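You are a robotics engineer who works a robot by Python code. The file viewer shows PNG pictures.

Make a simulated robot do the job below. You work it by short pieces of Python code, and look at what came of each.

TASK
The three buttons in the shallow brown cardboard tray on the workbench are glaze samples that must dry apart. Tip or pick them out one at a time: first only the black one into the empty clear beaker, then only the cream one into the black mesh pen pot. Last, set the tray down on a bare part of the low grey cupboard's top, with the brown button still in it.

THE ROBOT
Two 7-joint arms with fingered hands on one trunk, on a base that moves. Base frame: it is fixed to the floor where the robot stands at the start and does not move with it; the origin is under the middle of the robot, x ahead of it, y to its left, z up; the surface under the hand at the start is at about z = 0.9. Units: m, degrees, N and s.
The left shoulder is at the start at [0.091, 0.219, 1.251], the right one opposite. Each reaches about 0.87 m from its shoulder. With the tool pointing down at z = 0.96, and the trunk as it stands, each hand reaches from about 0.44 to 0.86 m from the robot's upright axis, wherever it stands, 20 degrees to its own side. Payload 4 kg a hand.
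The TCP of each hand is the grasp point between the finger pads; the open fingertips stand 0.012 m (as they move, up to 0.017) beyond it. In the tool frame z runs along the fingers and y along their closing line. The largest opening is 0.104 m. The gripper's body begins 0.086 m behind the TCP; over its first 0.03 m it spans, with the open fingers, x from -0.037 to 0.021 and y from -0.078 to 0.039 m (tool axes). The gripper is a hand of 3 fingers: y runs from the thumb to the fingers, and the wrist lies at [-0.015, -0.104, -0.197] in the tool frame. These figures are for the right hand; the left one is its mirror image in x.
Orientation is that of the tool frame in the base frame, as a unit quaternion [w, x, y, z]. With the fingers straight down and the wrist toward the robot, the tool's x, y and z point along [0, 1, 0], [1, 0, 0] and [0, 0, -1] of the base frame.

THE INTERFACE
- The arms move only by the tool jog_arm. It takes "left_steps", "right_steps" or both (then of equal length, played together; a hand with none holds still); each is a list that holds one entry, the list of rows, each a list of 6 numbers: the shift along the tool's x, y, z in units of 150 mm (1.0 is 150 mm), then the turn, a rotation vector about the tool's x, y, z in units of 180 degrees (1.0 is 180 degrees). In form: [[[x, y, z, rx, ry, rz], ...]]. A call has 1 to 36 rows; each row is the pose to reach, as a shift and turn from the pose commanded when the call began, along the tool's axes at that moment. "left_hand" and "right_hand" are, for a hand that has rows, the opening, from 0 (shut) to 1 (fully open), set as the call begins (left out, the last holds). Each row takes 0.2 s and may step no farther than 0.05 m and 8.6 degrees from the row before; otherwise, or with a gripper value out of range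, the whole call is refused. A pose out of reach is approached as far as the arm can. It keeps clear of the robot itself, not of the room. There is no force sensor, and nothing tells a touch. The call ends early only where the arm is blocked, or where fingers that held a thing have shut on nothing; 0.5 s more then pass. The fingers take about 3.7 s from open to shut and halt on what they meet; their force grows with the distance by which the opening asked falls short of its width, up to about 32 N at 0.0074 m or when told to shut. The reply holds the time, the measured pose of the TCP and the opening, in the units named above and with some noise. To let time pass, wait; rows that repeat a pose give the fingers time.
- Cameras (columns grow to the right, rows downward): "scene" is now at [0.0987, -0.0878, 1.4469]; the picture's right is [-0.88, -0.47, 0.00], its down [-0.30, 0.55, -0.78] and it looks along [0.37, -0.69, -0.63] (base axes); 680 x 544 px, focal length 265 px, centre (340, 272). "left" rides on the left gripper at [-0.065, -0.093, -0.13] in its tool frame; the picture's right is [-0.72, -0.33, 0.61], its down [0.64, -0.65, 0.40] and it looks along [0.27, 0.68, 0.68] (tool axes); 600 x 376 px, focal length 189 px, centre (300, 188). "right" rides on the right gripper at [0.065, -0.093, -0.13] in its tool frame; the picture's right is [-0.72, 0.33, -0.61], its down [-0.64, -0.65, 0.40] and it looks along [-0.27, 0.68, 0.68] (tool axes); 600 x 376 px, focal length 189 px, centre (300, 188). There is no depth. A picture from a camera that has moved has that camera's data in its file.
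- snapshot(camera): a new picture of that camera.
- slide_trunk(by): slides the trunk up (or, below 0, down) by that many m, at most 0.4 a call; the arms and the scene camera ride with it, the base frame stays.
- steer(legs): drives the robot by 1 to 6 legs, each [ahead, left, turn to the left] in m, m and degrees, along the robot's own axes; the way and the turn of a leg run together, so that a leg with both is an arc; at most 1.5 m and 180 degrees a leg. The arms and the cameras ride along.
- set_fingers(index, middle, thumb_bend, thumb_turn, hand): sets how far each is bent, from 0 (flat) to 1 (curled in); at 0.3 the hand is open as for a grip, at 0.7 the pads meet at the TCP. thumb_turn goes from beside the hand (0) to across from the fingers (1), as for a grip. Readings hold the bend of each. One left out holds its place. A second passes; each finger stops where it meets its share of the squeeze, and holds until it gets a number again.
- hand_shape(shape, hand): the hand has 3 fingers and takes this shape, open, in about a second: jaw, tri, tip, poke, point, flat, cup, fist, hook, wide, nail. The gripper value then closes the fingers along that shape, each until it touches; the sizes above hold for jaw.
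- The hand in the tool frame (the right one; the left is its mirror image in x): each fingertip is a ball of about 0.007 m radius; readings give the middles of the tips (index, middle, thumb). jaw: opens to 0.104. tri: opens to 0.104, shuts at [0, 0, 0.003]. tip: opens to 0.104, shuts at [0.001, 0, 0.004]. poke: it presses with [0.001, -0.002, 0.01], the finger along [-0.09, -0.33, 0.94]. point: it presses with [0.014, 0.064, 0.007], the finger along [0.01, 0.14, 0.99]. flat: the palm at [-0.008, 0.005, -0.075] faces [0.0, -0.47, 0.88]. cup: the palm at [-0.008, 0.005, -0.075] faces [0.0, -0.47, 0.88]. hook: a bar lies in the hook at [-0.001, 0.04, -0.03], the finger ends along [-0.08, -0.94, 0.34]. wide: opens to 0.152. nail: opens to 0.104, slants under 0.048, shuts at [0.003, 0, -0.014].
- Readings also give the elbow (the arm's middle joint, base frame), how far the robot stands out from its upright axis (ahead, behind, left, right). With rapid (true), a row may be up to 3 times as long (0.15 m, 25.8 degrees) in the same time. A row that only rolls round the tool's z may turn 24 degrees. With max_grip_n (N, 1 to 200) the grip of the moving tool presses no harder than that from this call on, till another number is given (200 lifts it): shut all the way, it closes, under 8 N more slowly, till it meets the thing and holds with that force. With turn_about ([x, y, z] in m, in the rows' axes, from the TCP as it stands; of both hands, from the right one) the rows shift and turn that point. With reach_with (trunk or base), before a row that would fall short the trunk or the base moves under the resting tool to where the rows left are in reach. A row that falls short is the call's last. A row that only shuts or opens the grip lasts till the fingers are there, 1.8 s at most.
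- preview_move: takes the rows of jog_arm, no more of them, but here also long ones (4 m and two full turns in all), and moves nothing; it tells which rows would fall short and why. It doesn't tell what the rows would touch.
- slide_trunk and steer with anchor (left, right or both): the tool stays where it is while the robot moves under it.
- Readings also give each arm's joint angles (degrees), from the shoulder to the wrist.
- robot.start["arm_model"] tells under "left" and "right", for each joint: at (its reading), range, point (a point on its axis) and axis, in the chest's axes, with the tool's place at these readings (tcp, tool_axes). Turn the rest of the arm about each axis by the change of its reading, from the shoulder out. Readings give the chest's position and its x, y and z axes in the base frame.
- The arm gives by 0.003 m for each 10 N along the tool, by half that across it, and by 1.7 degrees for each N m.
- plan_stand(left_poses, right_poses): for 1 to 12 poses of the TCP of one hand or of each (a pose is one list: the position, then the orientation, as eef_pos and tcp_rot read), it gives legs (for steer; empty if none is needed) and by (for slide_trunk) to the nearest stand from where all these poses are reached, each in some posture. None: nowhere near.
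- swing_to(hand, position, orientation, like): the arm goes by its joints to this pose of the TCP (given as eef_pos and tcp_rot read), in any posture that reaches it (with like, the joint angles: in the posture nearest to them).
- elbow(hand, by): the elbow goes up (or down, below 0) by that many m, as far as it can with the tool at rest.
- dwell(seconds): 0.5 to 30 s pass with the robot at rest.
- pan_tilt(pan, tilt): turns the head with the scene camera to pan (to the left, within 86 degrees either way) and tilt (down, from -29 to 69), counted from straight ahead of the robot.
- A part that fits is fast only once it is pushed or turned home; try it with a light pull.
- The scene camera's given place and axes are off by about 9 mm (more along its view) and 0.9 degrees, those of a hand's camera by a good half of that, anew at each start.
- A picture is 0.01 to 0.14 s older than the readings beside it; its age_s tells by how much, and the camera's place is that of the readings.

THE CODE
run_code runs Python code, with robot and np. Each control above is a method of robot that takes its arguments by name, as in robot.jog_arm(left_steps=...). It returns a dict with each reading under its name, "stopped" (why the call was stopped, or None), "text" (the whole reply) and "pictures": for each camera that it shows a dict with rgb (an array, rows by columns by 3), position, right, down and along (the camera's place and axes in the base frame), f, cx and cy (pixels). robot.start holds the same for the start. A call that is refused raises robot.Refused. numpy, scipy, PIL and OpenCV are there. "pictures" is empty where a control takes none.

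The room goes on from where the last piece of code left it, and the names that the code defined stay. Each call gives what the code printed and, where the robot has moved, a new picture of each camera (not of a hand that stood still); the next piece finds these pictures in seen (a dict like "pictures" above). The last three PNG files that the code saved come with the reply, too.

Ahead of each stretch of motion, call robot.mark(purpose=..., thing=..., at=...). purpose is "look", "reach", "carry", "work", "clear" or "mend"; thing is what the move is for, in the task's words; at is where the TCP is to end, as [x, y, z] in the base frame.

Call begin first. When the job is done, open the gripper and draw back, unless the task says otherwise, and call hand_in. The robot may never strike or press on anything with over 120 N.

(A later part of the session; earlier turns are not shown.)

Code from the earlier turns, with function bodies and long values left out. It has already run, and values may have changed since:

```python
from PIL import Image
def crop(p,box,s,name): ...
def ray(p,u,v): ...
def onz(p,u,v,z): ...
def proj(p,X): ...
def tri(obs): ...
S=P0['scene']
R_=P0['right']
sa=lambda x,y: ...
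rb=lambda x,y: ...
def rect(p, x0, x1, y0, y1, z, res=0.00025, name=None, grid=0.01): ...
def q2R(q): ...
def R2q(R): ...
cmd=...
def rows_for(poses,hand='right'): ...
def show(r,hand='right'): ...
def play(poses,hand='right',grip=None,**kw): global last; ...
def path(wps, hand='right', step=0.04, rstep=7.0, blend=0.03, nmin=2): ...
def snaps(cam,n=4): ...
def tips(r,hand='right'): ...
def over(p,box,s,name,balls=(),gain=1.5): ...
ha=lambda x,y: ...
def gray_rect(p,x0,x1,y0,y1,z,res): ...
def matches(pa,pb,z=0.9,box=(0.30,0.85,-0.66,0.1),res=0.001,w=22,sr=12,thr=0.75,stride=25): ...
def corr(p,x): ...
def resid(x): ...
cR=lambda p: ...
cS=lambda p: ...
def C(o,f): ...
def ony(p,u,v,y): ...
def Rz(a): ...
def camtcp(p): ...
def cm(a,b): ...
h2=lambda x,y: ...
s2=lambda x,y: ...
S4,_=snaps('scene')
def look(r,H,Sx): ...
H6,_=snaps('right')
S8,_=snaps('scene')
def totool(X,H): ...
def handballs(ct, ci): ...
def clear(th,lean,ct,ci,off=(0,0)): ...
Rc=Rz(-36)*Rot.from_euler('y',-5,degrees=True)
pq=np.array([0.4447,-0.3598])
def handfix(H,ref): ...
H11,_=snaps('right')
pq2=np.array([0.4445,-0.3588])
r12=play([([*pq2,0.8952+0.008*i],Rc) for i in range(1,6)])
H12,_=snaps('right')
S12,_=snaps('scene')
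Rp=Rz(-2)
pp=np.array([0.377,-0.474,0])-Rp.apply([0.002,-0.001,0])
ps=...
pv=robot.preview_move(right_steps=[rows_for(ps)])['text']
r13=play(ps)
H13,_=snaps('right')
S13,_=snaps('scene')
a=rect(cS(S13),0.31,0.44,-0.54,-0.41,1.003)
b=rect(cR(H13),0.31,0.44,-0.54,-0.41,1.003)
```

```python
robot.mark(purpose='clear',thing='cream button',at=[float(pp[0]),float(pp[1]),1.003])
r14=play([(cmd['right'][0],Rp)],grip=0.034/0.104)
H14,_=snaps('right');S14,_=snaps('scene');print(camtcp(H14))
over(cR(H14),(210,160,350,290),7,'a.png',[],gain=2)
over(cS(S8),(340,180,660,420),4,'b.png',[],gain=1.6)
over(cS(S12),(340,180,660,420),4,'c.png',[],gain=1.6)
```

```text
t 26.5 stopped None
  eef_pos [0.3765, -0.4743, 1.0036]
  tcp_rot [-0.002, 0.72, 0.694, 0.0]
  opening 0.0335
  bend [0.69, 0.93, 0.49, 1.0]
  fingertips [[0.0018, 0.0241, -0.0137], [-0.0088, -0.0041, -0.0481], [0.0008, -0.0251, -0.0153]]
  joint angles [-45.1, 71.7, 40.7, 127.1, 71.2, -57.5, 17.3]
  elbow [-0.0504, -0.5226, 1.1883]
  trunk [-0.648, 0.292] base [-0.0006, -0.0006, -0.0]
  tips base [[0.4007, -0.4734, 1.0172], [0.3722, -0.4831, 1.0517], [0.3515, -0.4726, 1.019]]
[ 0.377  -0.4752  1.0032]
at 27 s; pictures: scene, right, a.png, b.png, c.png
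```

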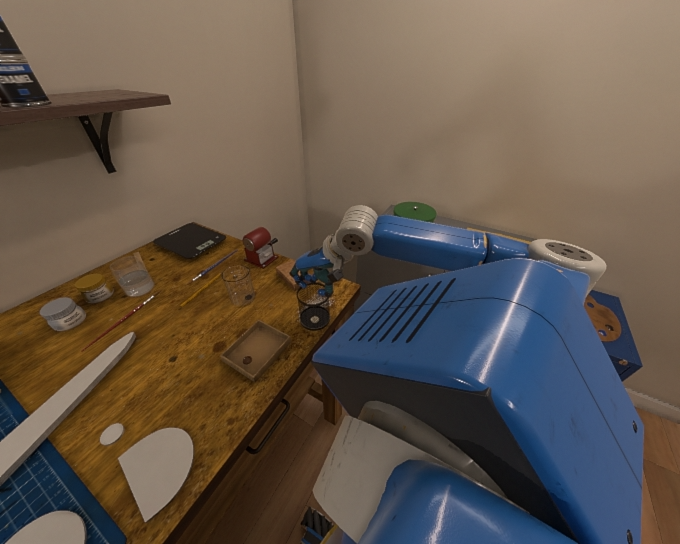

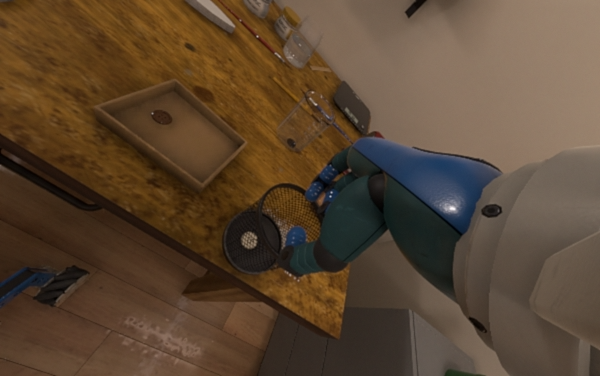

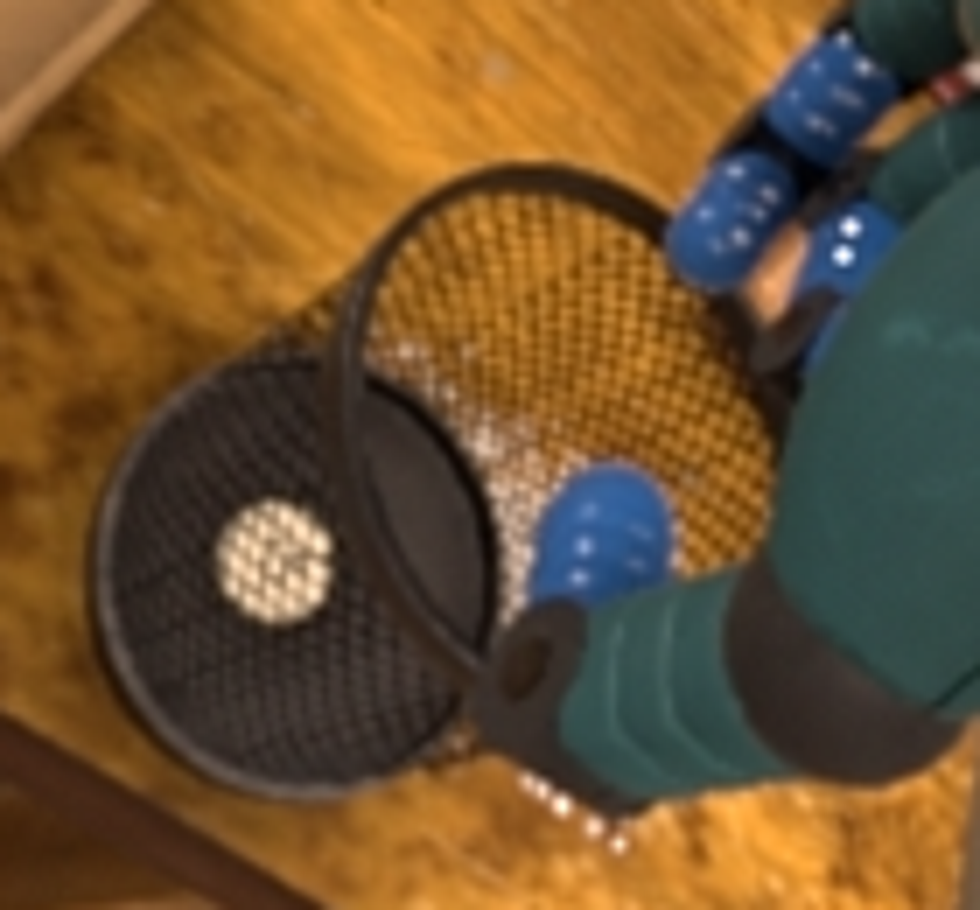

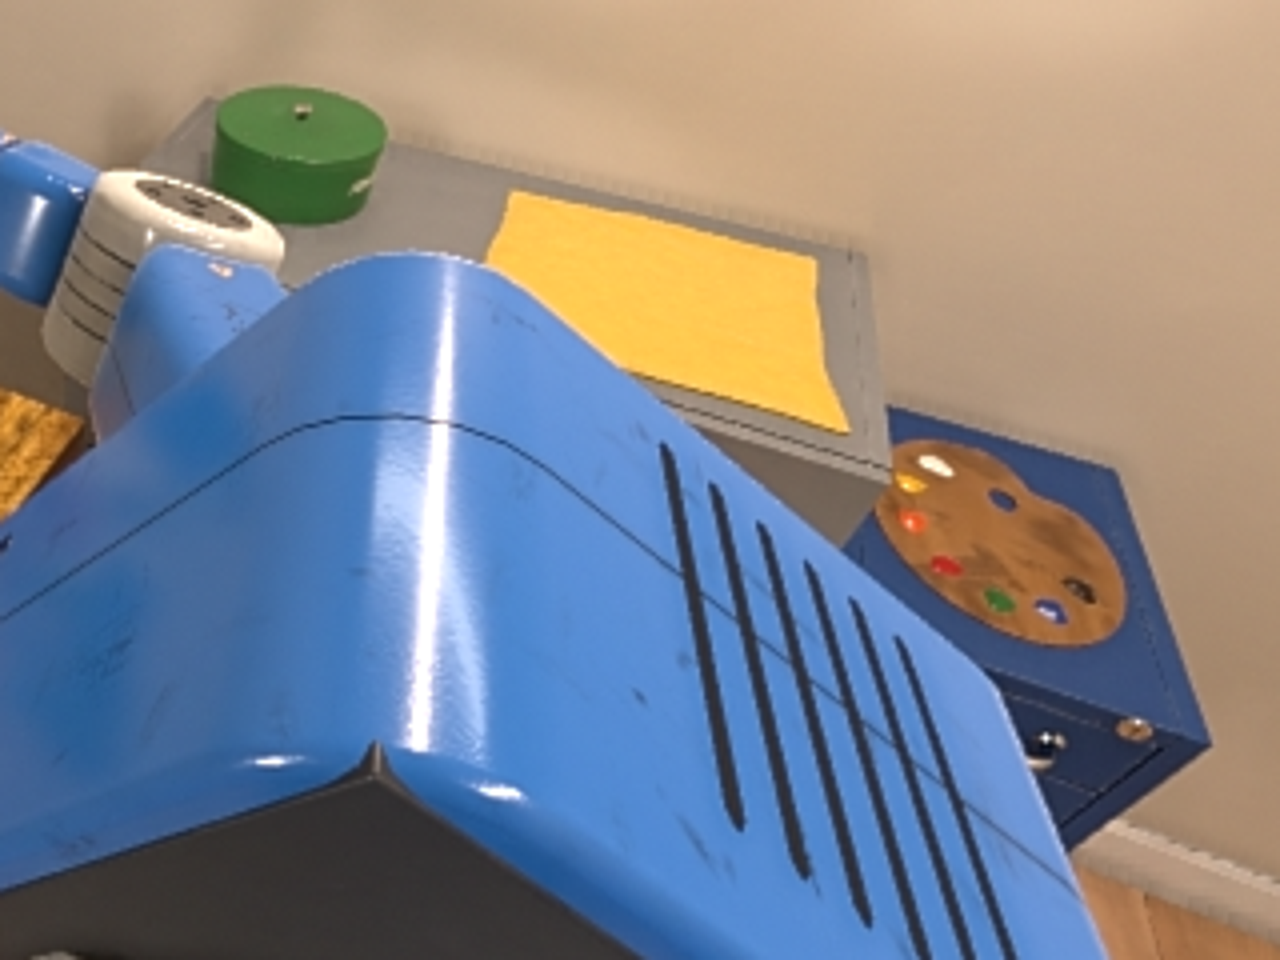

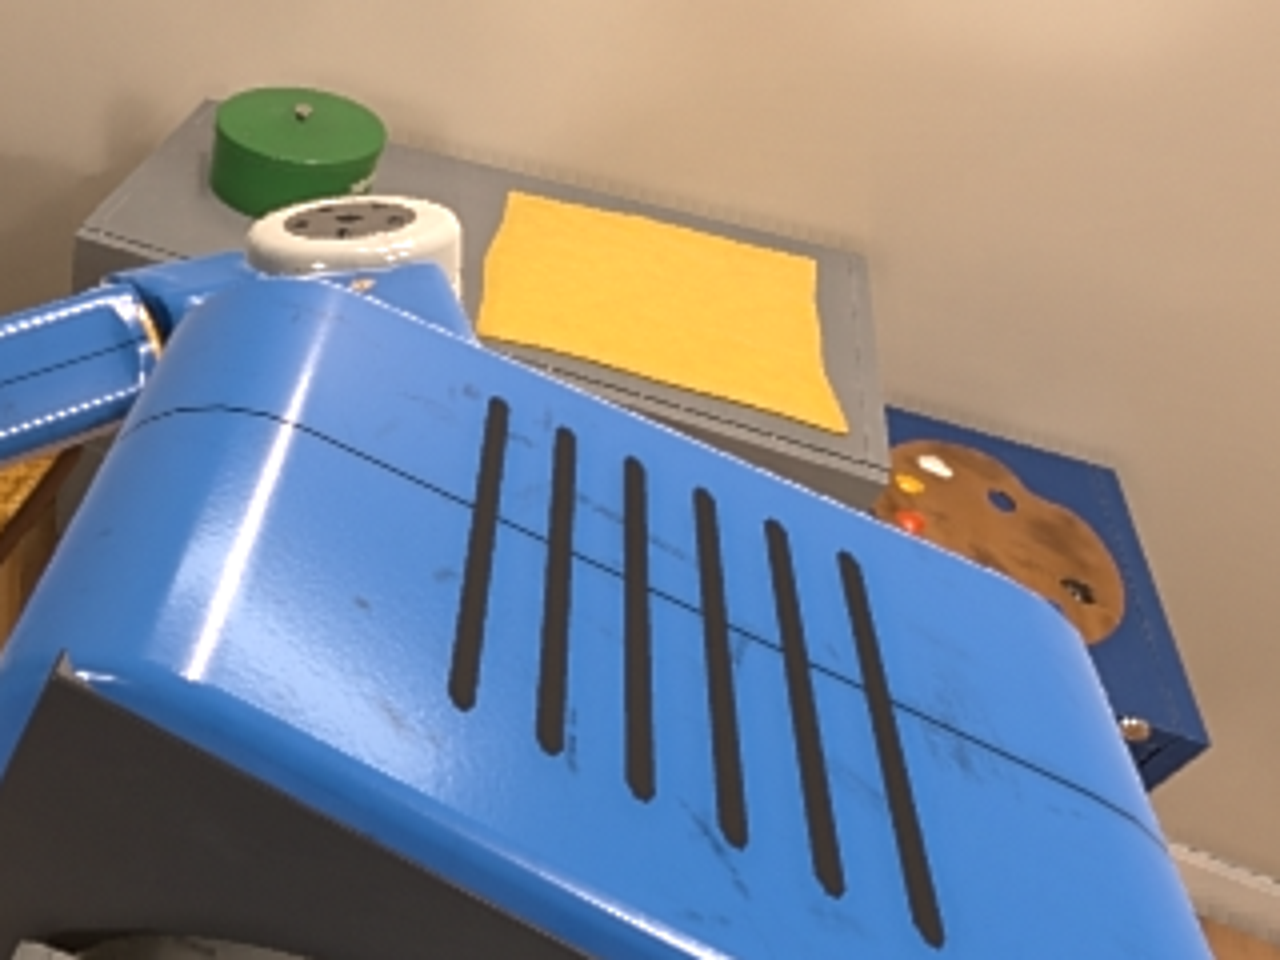

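```python
over(cR(R_),(220,280,420,376),6,'a.png',[],gain=2)
over(cR(H14),(330,280,490,376),7,'b.png',[],gain=2)
X,e=tri([(cS(S12),359,238),(cR(R_),336,312),(cR(H14),412,309)]);print(X,e)
zc=X[2]
ims=[rect(cS(s),-0.45,0.6,-1.55,-0.85,zc,res=0.0015,grid=0.05) for s in (S4,S8)]
Image.fromarray(np.hstack(ims)).save('c.png')
for k,(u,v) in {'fl':(76,232),'bl':(208,99),'br':(864,252),'fr':(891,474),'cloth fl':(478,334),'cloth bl':(512,192)}.items(): print(k,onz(cS(S12),340+u/4,180+v/4,zc))
print('bench corner',onz(cS(S14),361,286,0.901),onz(cR(H14),340,338,0.901))
print(r14['text'])
```

```text
[ 0.5028 -1.0333  0.8169] [0.0022, 0.0004, 0.0018]
fl [ 0.5002 -1.0311  0.8169]
bl [ 0.4847 -1.4332  0.8169]
br [-0.2873 -1.4185  0.8169]
fr [-0.2756 -1.0161  0.8169]
cloth fl [ 0.0689 -1.052   0.8169]
cloth bl [ 0.0777 -1.3675  0.8169]
bench corner [ 0.3247 -0.6557  0.901 ] [ 0.3299 -0.6605  0.901 ]
t: 26.5
left_eef_pos: [0.6098, -0.0491, 1.2536]
left_tcp_rot: [-0.002, 0.707, 0.707, 0.0]
left_opening: 0.1036
left_shape: jaw
left_bend: [0.3, 0.3, 0.3, 0.97]
left_fingertips: [[-0.0051, 0.0583, 0.0031], [0.011, 0.059, 0.0037], [0.0003, -0.0594, 0.0031]]
left_joint angles: [84.7, 13.8, -27.5, 81.7, 33.6, -115.5, 50.7]
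left_elbow: [0.4104, 0.1899, 1.2364]
right_eef_pos: [0.3765, -0.4743, 1.0036]
right_tcp_rot: [-0.002, 0.72, 0.694, 0.0]
right_opening: 0.0335
right_shape: nail
right_bend: [0.69, 0.93, 0.49, 1.0]
right_fingertips: [[0.0018, 0.0241, -0.0137], [-0.0088, -0.0041, -0.0481], [0.0008, -0.0251, -0.0153]]
right_joint angles: [-45.1, 71.7, 40.7, 127.1, 71.2, -57.5, 17.3]
right_elbow: [-0.0504, -0.5226, 1.1883]
right joints allow a turn about the tool's z of: [140.0, -200.0]
trunk travel left (down, up): [-0.648, 0.292]
robot x, y, heading: [-0.0006, -0.0006, -0.0]
stands out: [0.686, 0.305, 0.308, 0.59]
chest position: [0.0022, -0.0026, 1.2331]
chest axes: [[1.0, 0.0, -0.0019], [0.0, 1.0, 0.0022], [0.0019, -0.0022, 1.0]]
head pan, tilt: [-61.7, 38.7]
at 27 s; pictures: a.png, b.png, c.png
```

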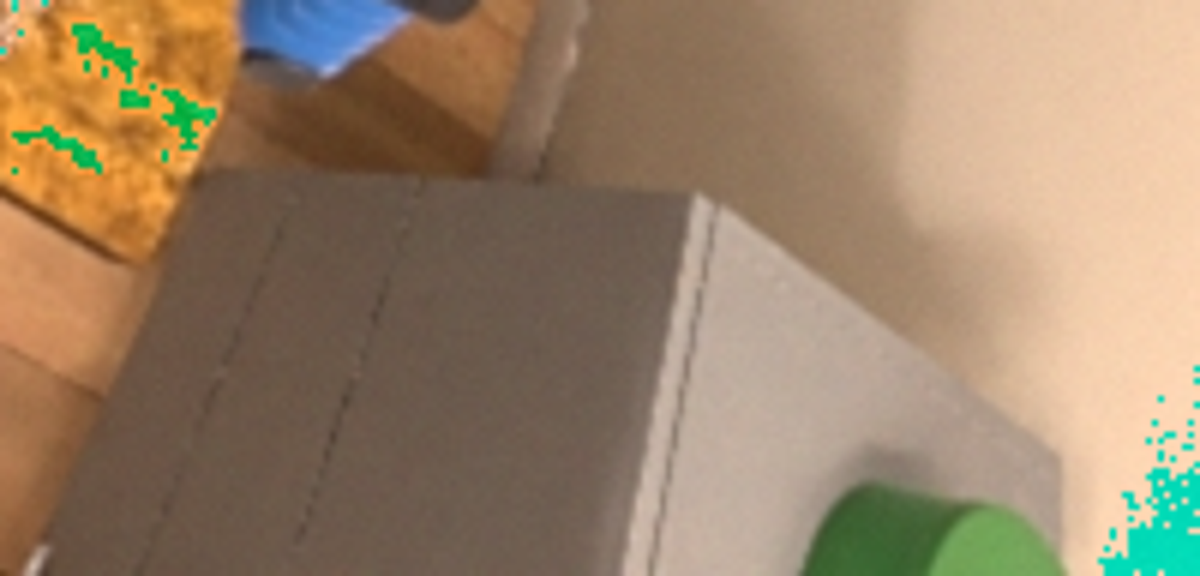

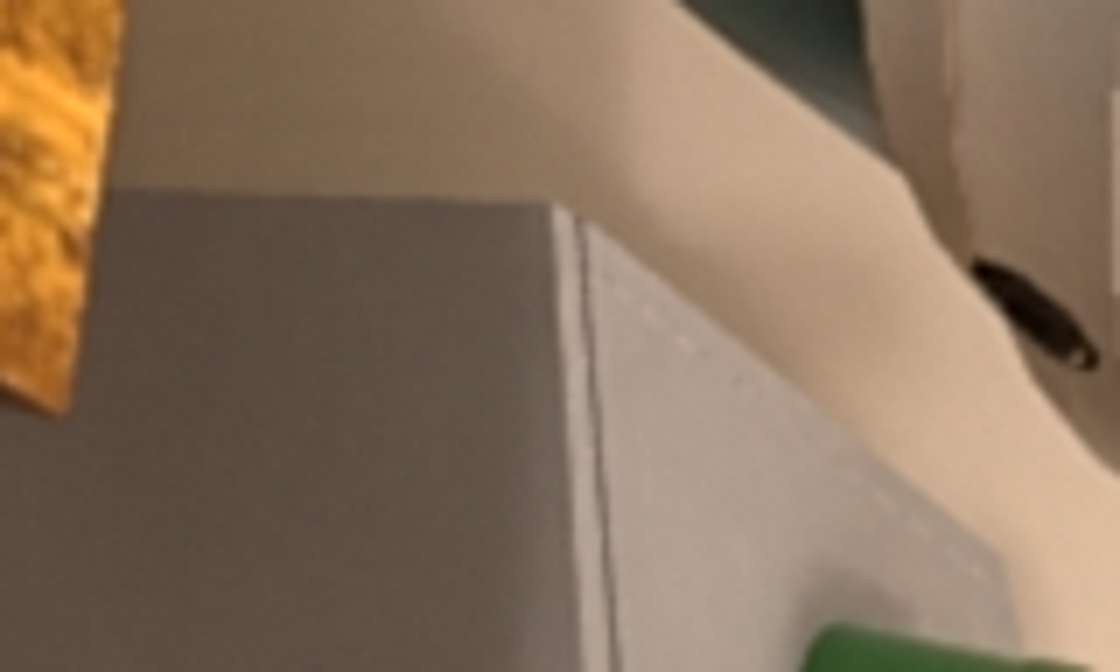

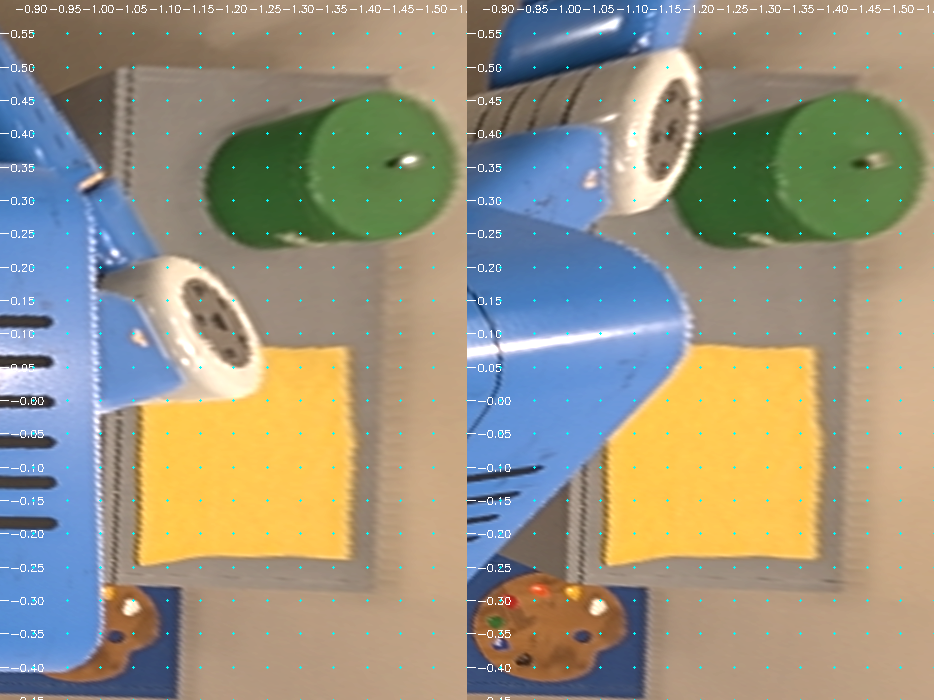

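```python
a=rect(cS(S14),0.38,0.52,-0.41,-0.24,0.9225);b=rect(cR(H14),0.38,0.52,-0.41,-0.24,0.9225)
Image.fromarray(np.hstack([a,b])).save('a.png')
ims=[rect(p,-0.6,0.7,-1.2,0.1,0.0,res=0.003,grid=0.2)[:433,:433] for p in (cR(R_),cR(H6),cR(H14),cR(H12),cS(S8),cS(S14))]
Image.fromarray(np.vstack([np.hstack(ims[:3]),np.hstack(ims[3:])])).save('b.png')
print('shelf corner',tri([(cS(S),168,94),(cR(R_),409,90)]))
print('leg foot',onz(cR(H14),183,294,0),onz(cR(H14),192,300,0),onz(cS(S14),335,426,0),'wheel',tri([(cR(R_),95,275),(cR(H14),90,272),(cR(H6),123,260)]))
for th in (-2,-45,-92):
    print(th,robot.plan_stand(right_poses=[[0.165,-1.125,0.832]+R2q(Rz(th)),[0.165,-1.125,0.98]+R2q(Rz(th))])['text'])
```

```text
shelf corner (array([ 0.884 , -0.6063,  1.3705]), [0.0005, 0.0005])
leg foot [ 0.3727 -0.5687  0.    ] [ 0.3669 -0.6196  0.    ] [ 0.3664 -0.5604  0.    ] wheel (array([ 0.3083, -0.209 , -0.0195]), [0.0056, 0.0093, 0.0147])
-2 legs: [[0.0, -0.45, 0.0]]
by: 0.0
-45 legs: [[0.0, -0.375, 0.0]]
by: 0.0
-92 legs: [[0.075, -0.3, 0.0]]
by: -0.1
at 27 s; pictures: scene, a.png, b.png
```

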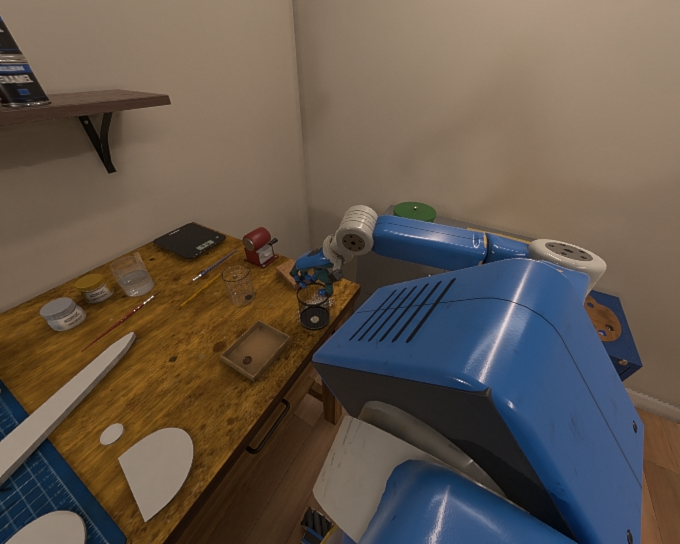

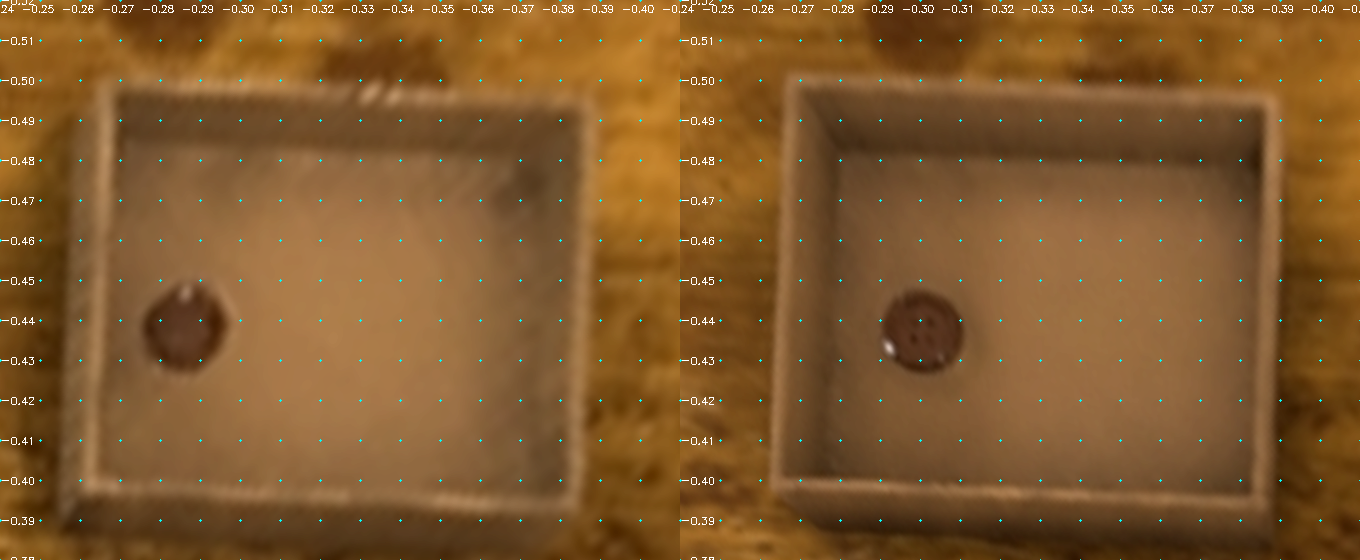

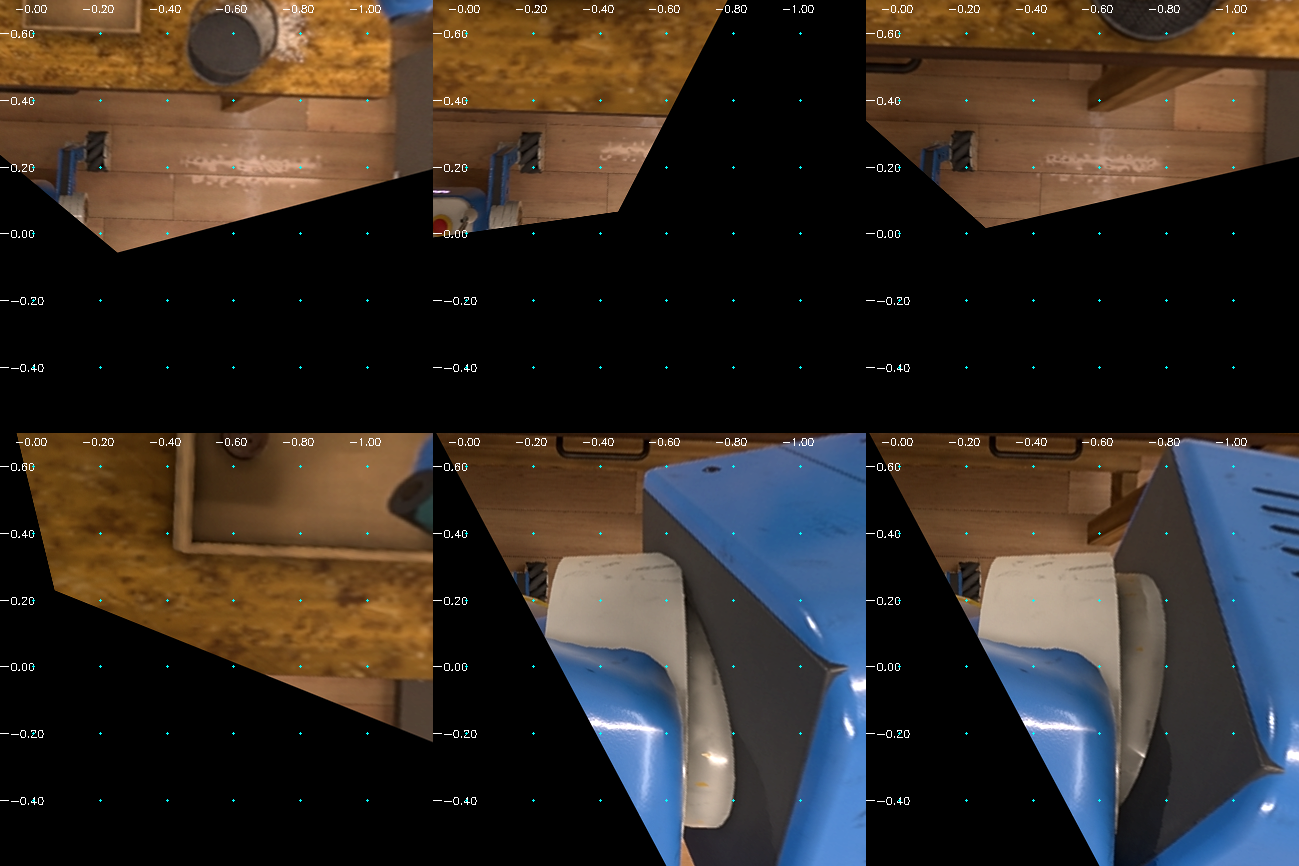

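```python
Rt_=Rz(-2.2);pt=np.array([0.448,-0.324])
robot.mark(purpose='reach',thing='cardboard tray',at=[0.448,-0.324,0.915])
ps=path([([0.385,-0.46,1.04],Rt_),([pt[0],pt[1]-0.005,1.03],Rt_),([pt[0],pt[1],0.965],Rt_)],step=0.035,blend=0.04)
print(np.array([p for p,_ in ps]))
r15=play(ps)
r15=robot.hand_shape(shape='wide',hand='right');show(r15)
```

```text
[[ 0.3808 -0.4695  1.0182]
 [ 0.3895 -0.4508  1.0379]
 [ 0.4036 -0.4213  1.037 ]
 [ 0.4181 -0.3911  1.0347]
 [ 0.4326 -0.361   1.0324]
 [ 0.444  -0.3367  1.0235]
 [ 0.448  -0.3266  0.9985]
 [ 0.448  -0.3248  0.975 ]
 [ 0.448  -0.324   0.965 ]]
t 28.8 stopped None
  eef_pos [0.4458, -0.3232, 0.9646]
  tcp_rot [0.0, 0.719, 0.695, 0.0]
  opening 0.0338
  bend [0.69, 0.93, 0.49, 1.0]
  fingertips [[0.0018, 0.0241, -0.0137], [-0.0092, -0.0043, -0.0472], [0.0008, -0.0251, -0.0153]]
  joint angles [-48.1, 127.0, 21.7, 132.4, 38.0, -34.6, 94.7]
  elbow [0.1611, -0.4908, 1.3841]
  trunk [-0.648, 0.292] base [-0.0006, -0.0007, -0.0]
  tips base [[0.4699, -0.3222, 0.9783], [0.4412, -0.3322, 1.0118], [0.4207, -0.3215, 0.9799]]
t 29.7 stopped None
  eef_pos [0.4472, -0.3235, 0.9648]
  tcp_rot [-0.002, 0.72, 0.694, -0.001]
  opening 0.148
  bend [0.16, 0.18, 0.0, 1.0]
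  fingertips [[0.006, 0.0796, -0.0139], [-0.0104, 0.0804, -0.0117], [-0.0011, -0.0816, -0.0128]]
  joint angles [-48.4, 127.2, 21.9, 132.3, 37.8, -34.5, 94.9]
  elbow [0.1626, -0.4865, 1.3812]
  trunk [-0.648, 0.292] base [-0.0006, -0.0006, -0.0]
  tips base [[0.527, -0.3205, 0.9784], [0.5272, -0.3369, 0.9761], [0.3657, -0.3216, 0.9779]]
at 30 s; pictures: scene, right
```

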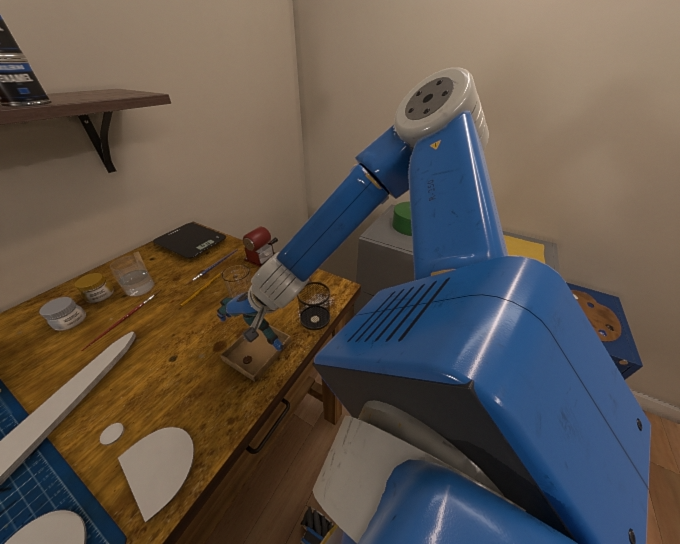

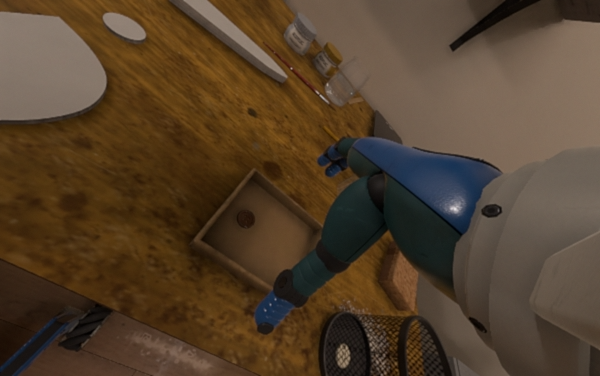

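```python
pt=np.array([0.4485,-0.324])
r16=play(path([([*pt,0.914],Rt_)],step=0.016),grip=0.118/0.152,max_grip_n=8)
H16,_=snaps('right');S16,_=snaps('scene');print(camtcp(H16))
over(cR(H16),(200,110,400,340),5,'a.png',[(t,0.007) for t in tips(r16)],gain=2)
over(cS(S16),(205,280,315,390),9,'b.png',[(t,0.007) for t in tips(r16)],gain=2)
```

```text
t 31.3 stopped None
  eef_pos [0.4473, -0.323, 0.9154]
  tcp_rot [-0.001, 0.719, 0.695, 0.0]
  opening 0.1168
  bend [0.27, 0.26, 0.07, 0.98]
  fingertips [[0.0059, 0.0649, -0.0008], [-0.01, 0.0661, 0.0001], [-0.0002, -0.0668, -0.0019]]
  joint angles [-63.9, 134.9, 27.0, 127.8, 19.4, -33.8, 114.0]
  elbow [0.2105, -0.4716, 1.3739]
  trunk [-0.648, 0.292] base [-0.0006, -0.0006, -0.0]
  tips base [[0.5124, -0.3193, 0.9161], [0.513, -0.3352, 0.9152], [0.3805, -0.3209, 0.9174]]
[ 0.4454 -0.323   0.9139]
at 31 s; pictures: scene, right, a.png, b.png
```

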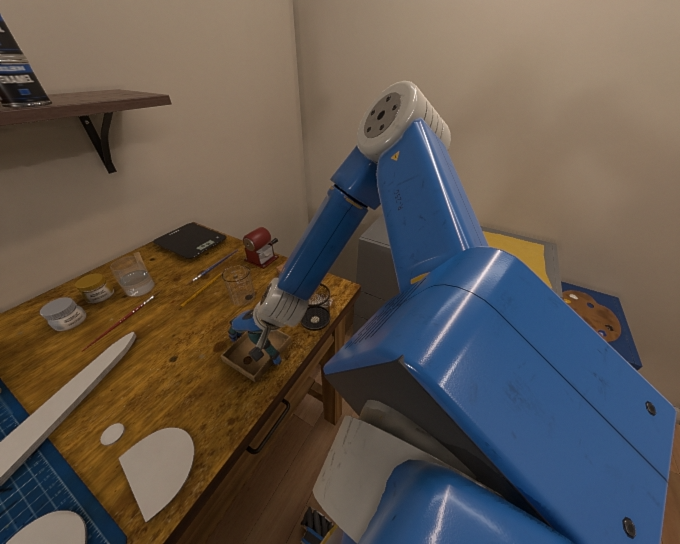

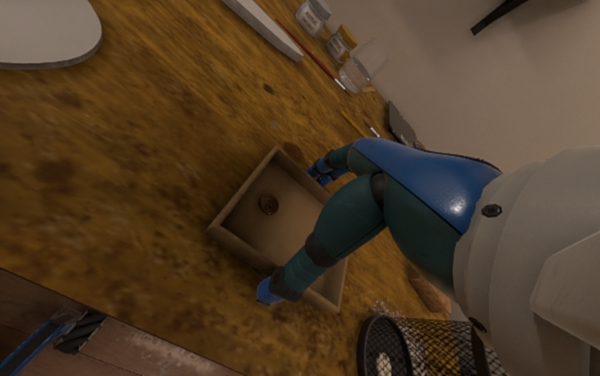

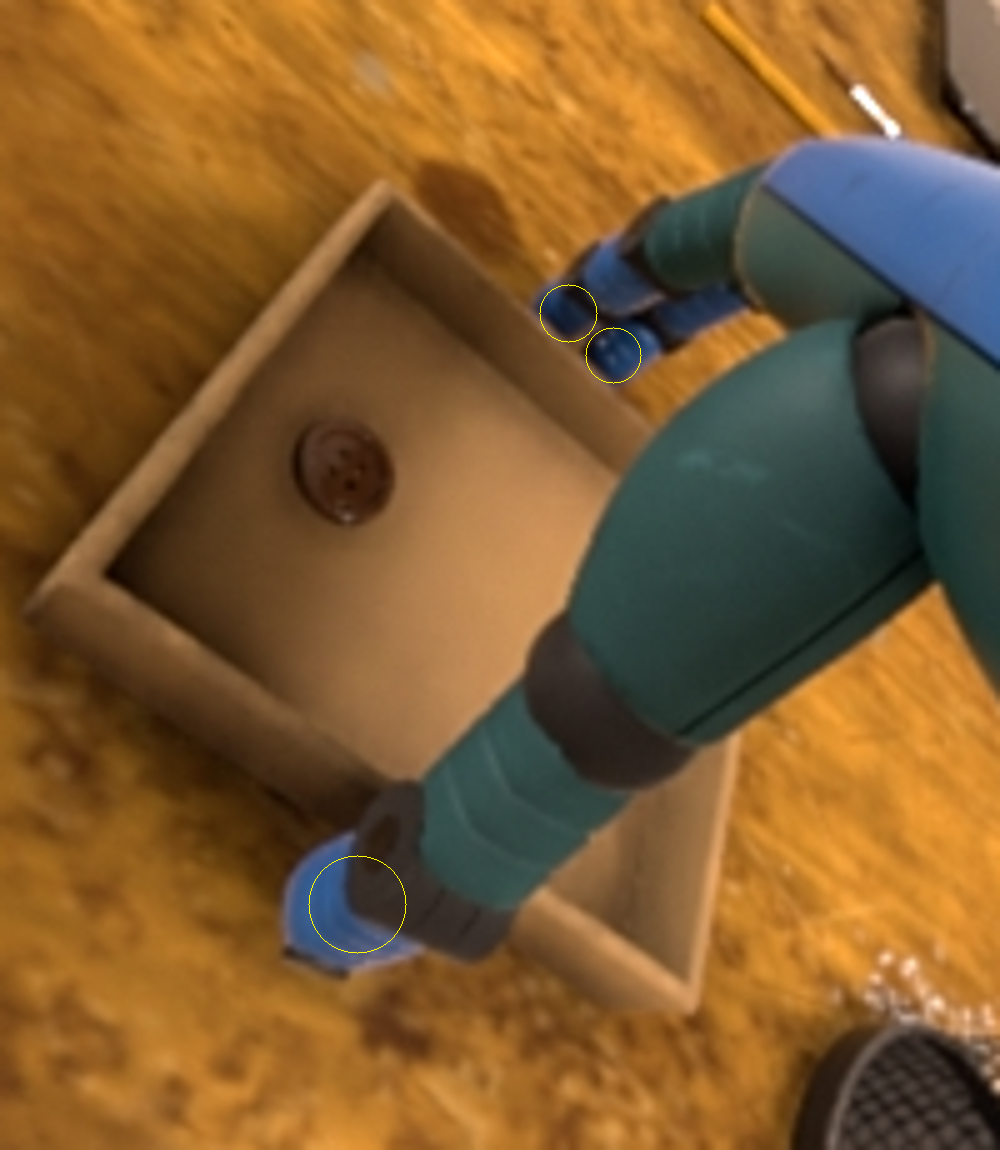

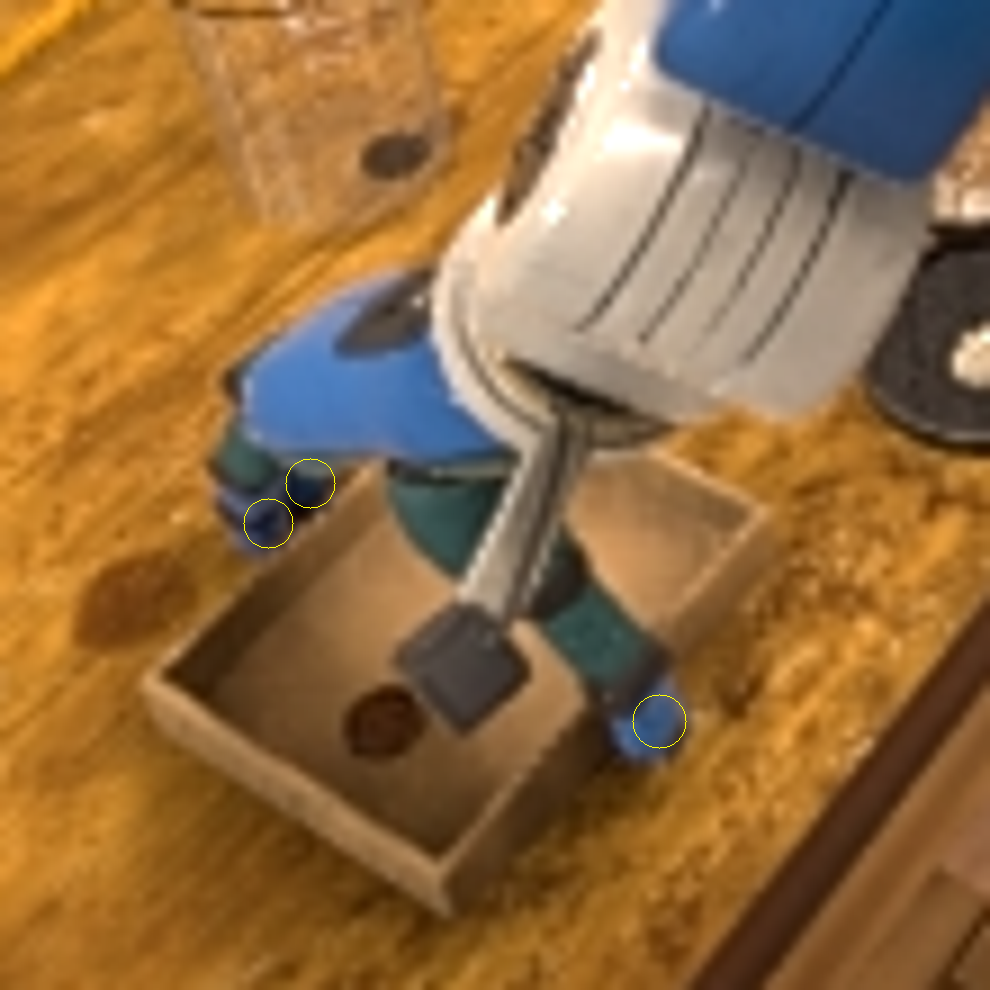

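```python
r17=play([([*pt,0.914],Rt_)],grip=0,max_grip_n=8)
H17,_=snaps('right');S17,_=snaps('scene');print(camtcp(H17))
over(cR(H17),(200,110,400,340),5,'a.png',[],gain=2)
over(cS(S17),(205,280,315,390),9,'b.png',[],gain=2)
```

```text
t 32.8 stopped None
  eef_pos [0.4471, -0.3213, 0.9158]
  tcp_rot [-0.002, 0.719, 0.695, -0.001]
  opening 0.1012
  bend [0.31, 0.32, 0.23, 0.97]
  fingertips [[0.006, 0.0595, 0.0032], [-0.0109, 0.0558, 0.0045], [0.0, -0.0606, 0.0007]]
  joint angles [-63.5, 134.9, 26.8, 127.8, 19.9, -33.5, 113.7]
  elbow [0.2056, -0.4715, 1.371]
  trunk [-0.648, 0.292] base [-0.0006, -0.0006, -0.0]
  tips base [[0.5068, -0.3173, 0.9124], [0.5025, -0.3341, 0.911], [0.3865, -0.3192, 0.9154]]
[ 0.4484 -0.3234  0.9157]
at 33 s; pictures: scene, right, a.png, b.png
```

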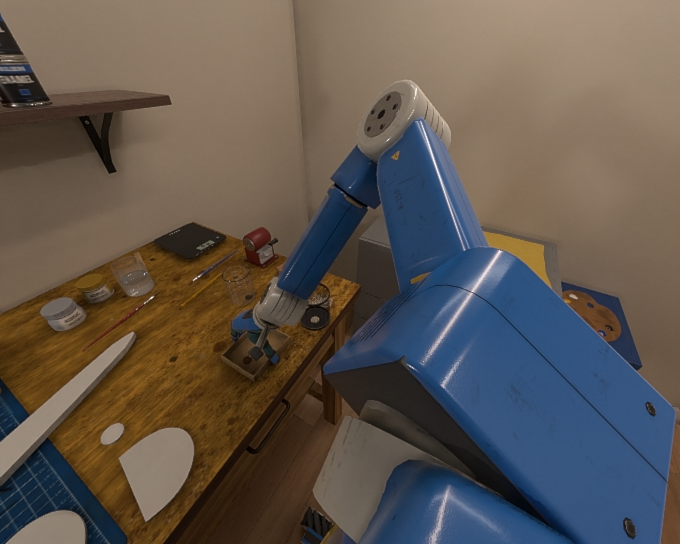

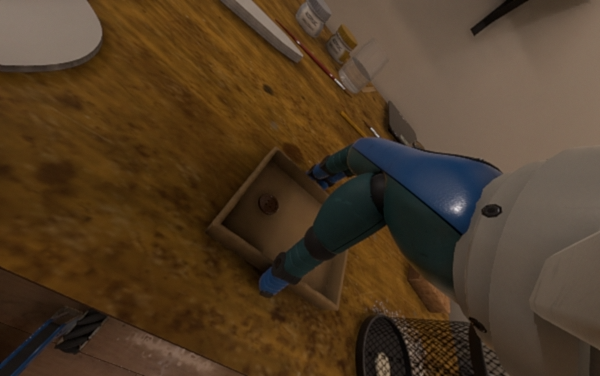

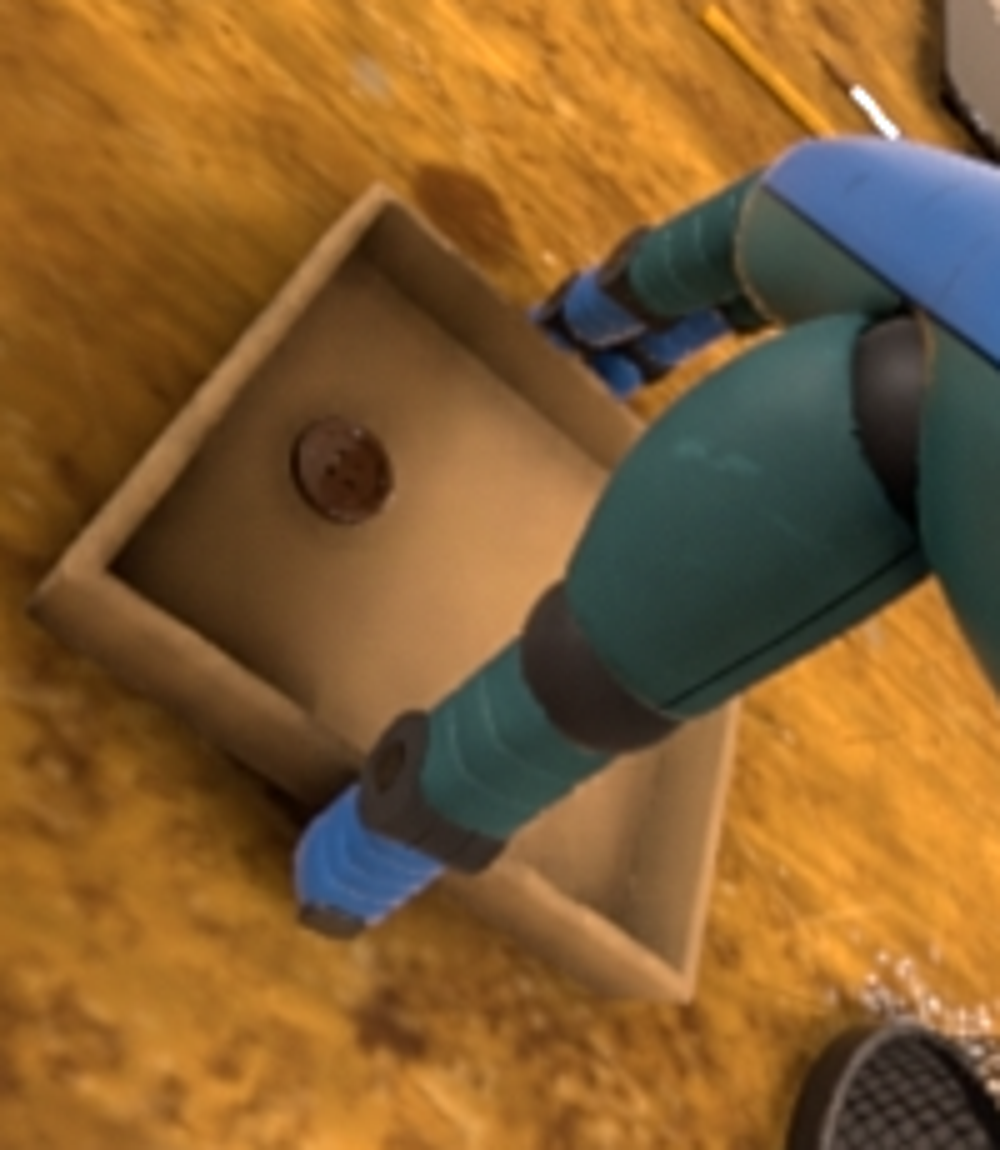

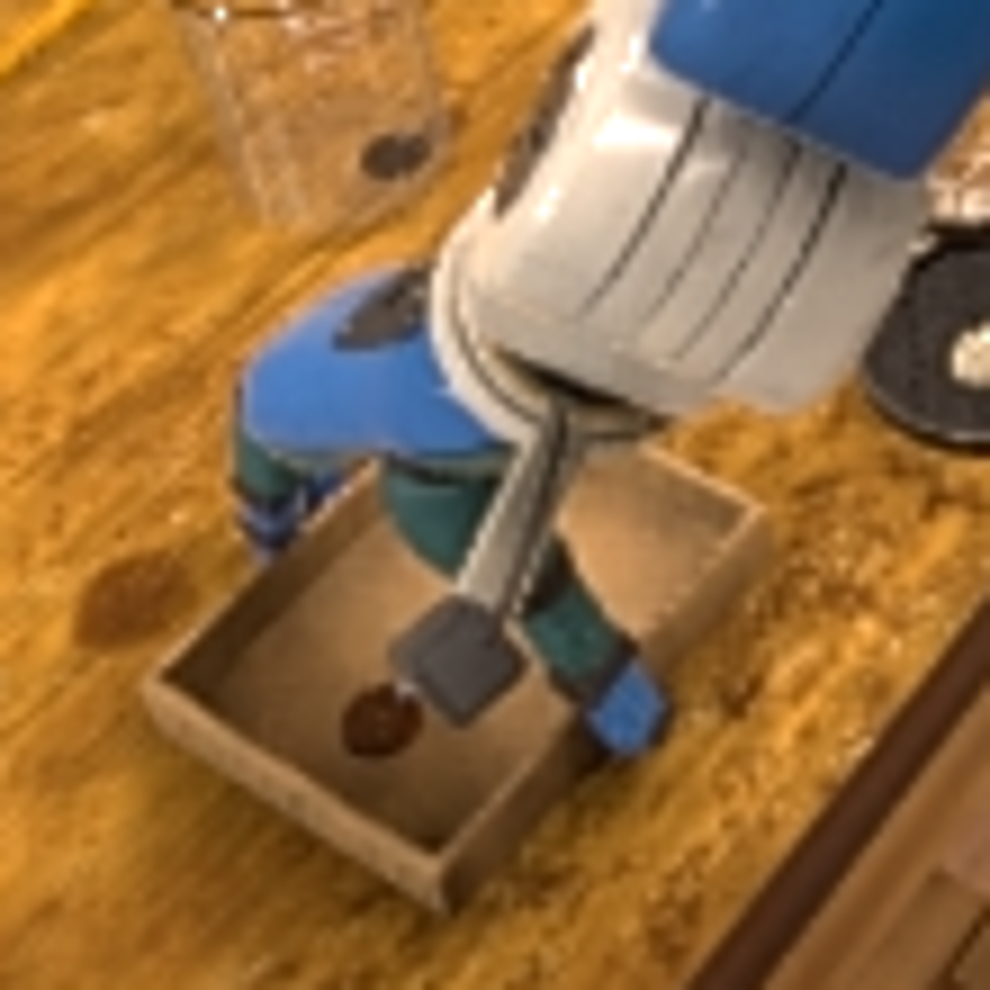

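```python
robot.mark(purpose='carry',thing='cardboard tray',at=[0.165,-1.125,0.832])
r18=play([([*pt,z],Rt_) for z in (0.918,0.925,0.933,0.939)])
H18,_=snaps('right');S18,_=snaps('scene');print(camtcp(H18))
over(cR(H18),(200,110,400,340),5,'a.png',[],gain=2)
over(cS(S18),(205,280,315,390),9,'b.png',[],gain=2)
```

```text
t 34.0 stopped None
  eef_pos [0.4475, -0.3223, 0.9391]
  tcp_rot [-0.002, 0.72, 0.694, 0.0]
  opening 0.1011
  bend [0.31, 0.32, 0.23, 0.97]
  fingertips [[0.0065, 0.0572, 0.0031], [-0.0109, 0.0558, 0.0045], [0.0, -0.0606, 0.0007]]
  joint angles [-55.2, 133.2, 22.5, 130.0, 26.2, -32.8, 108.5]
  elbow [0.1948, -0.4727, 1.3872]
  trunk [-0.648, 0.292] base [-0.0006, -0.0006, -0.0]
  tips base [[0.5049, -0.3179, 0.9359], [0.5028, -0.3352, 0.9344], [0.3869, -0.3201, 0.9386]]
[ 0.4481 -0.3224  0.9386]
at 34 s; pictures: scene, right, a.png, b.png
```

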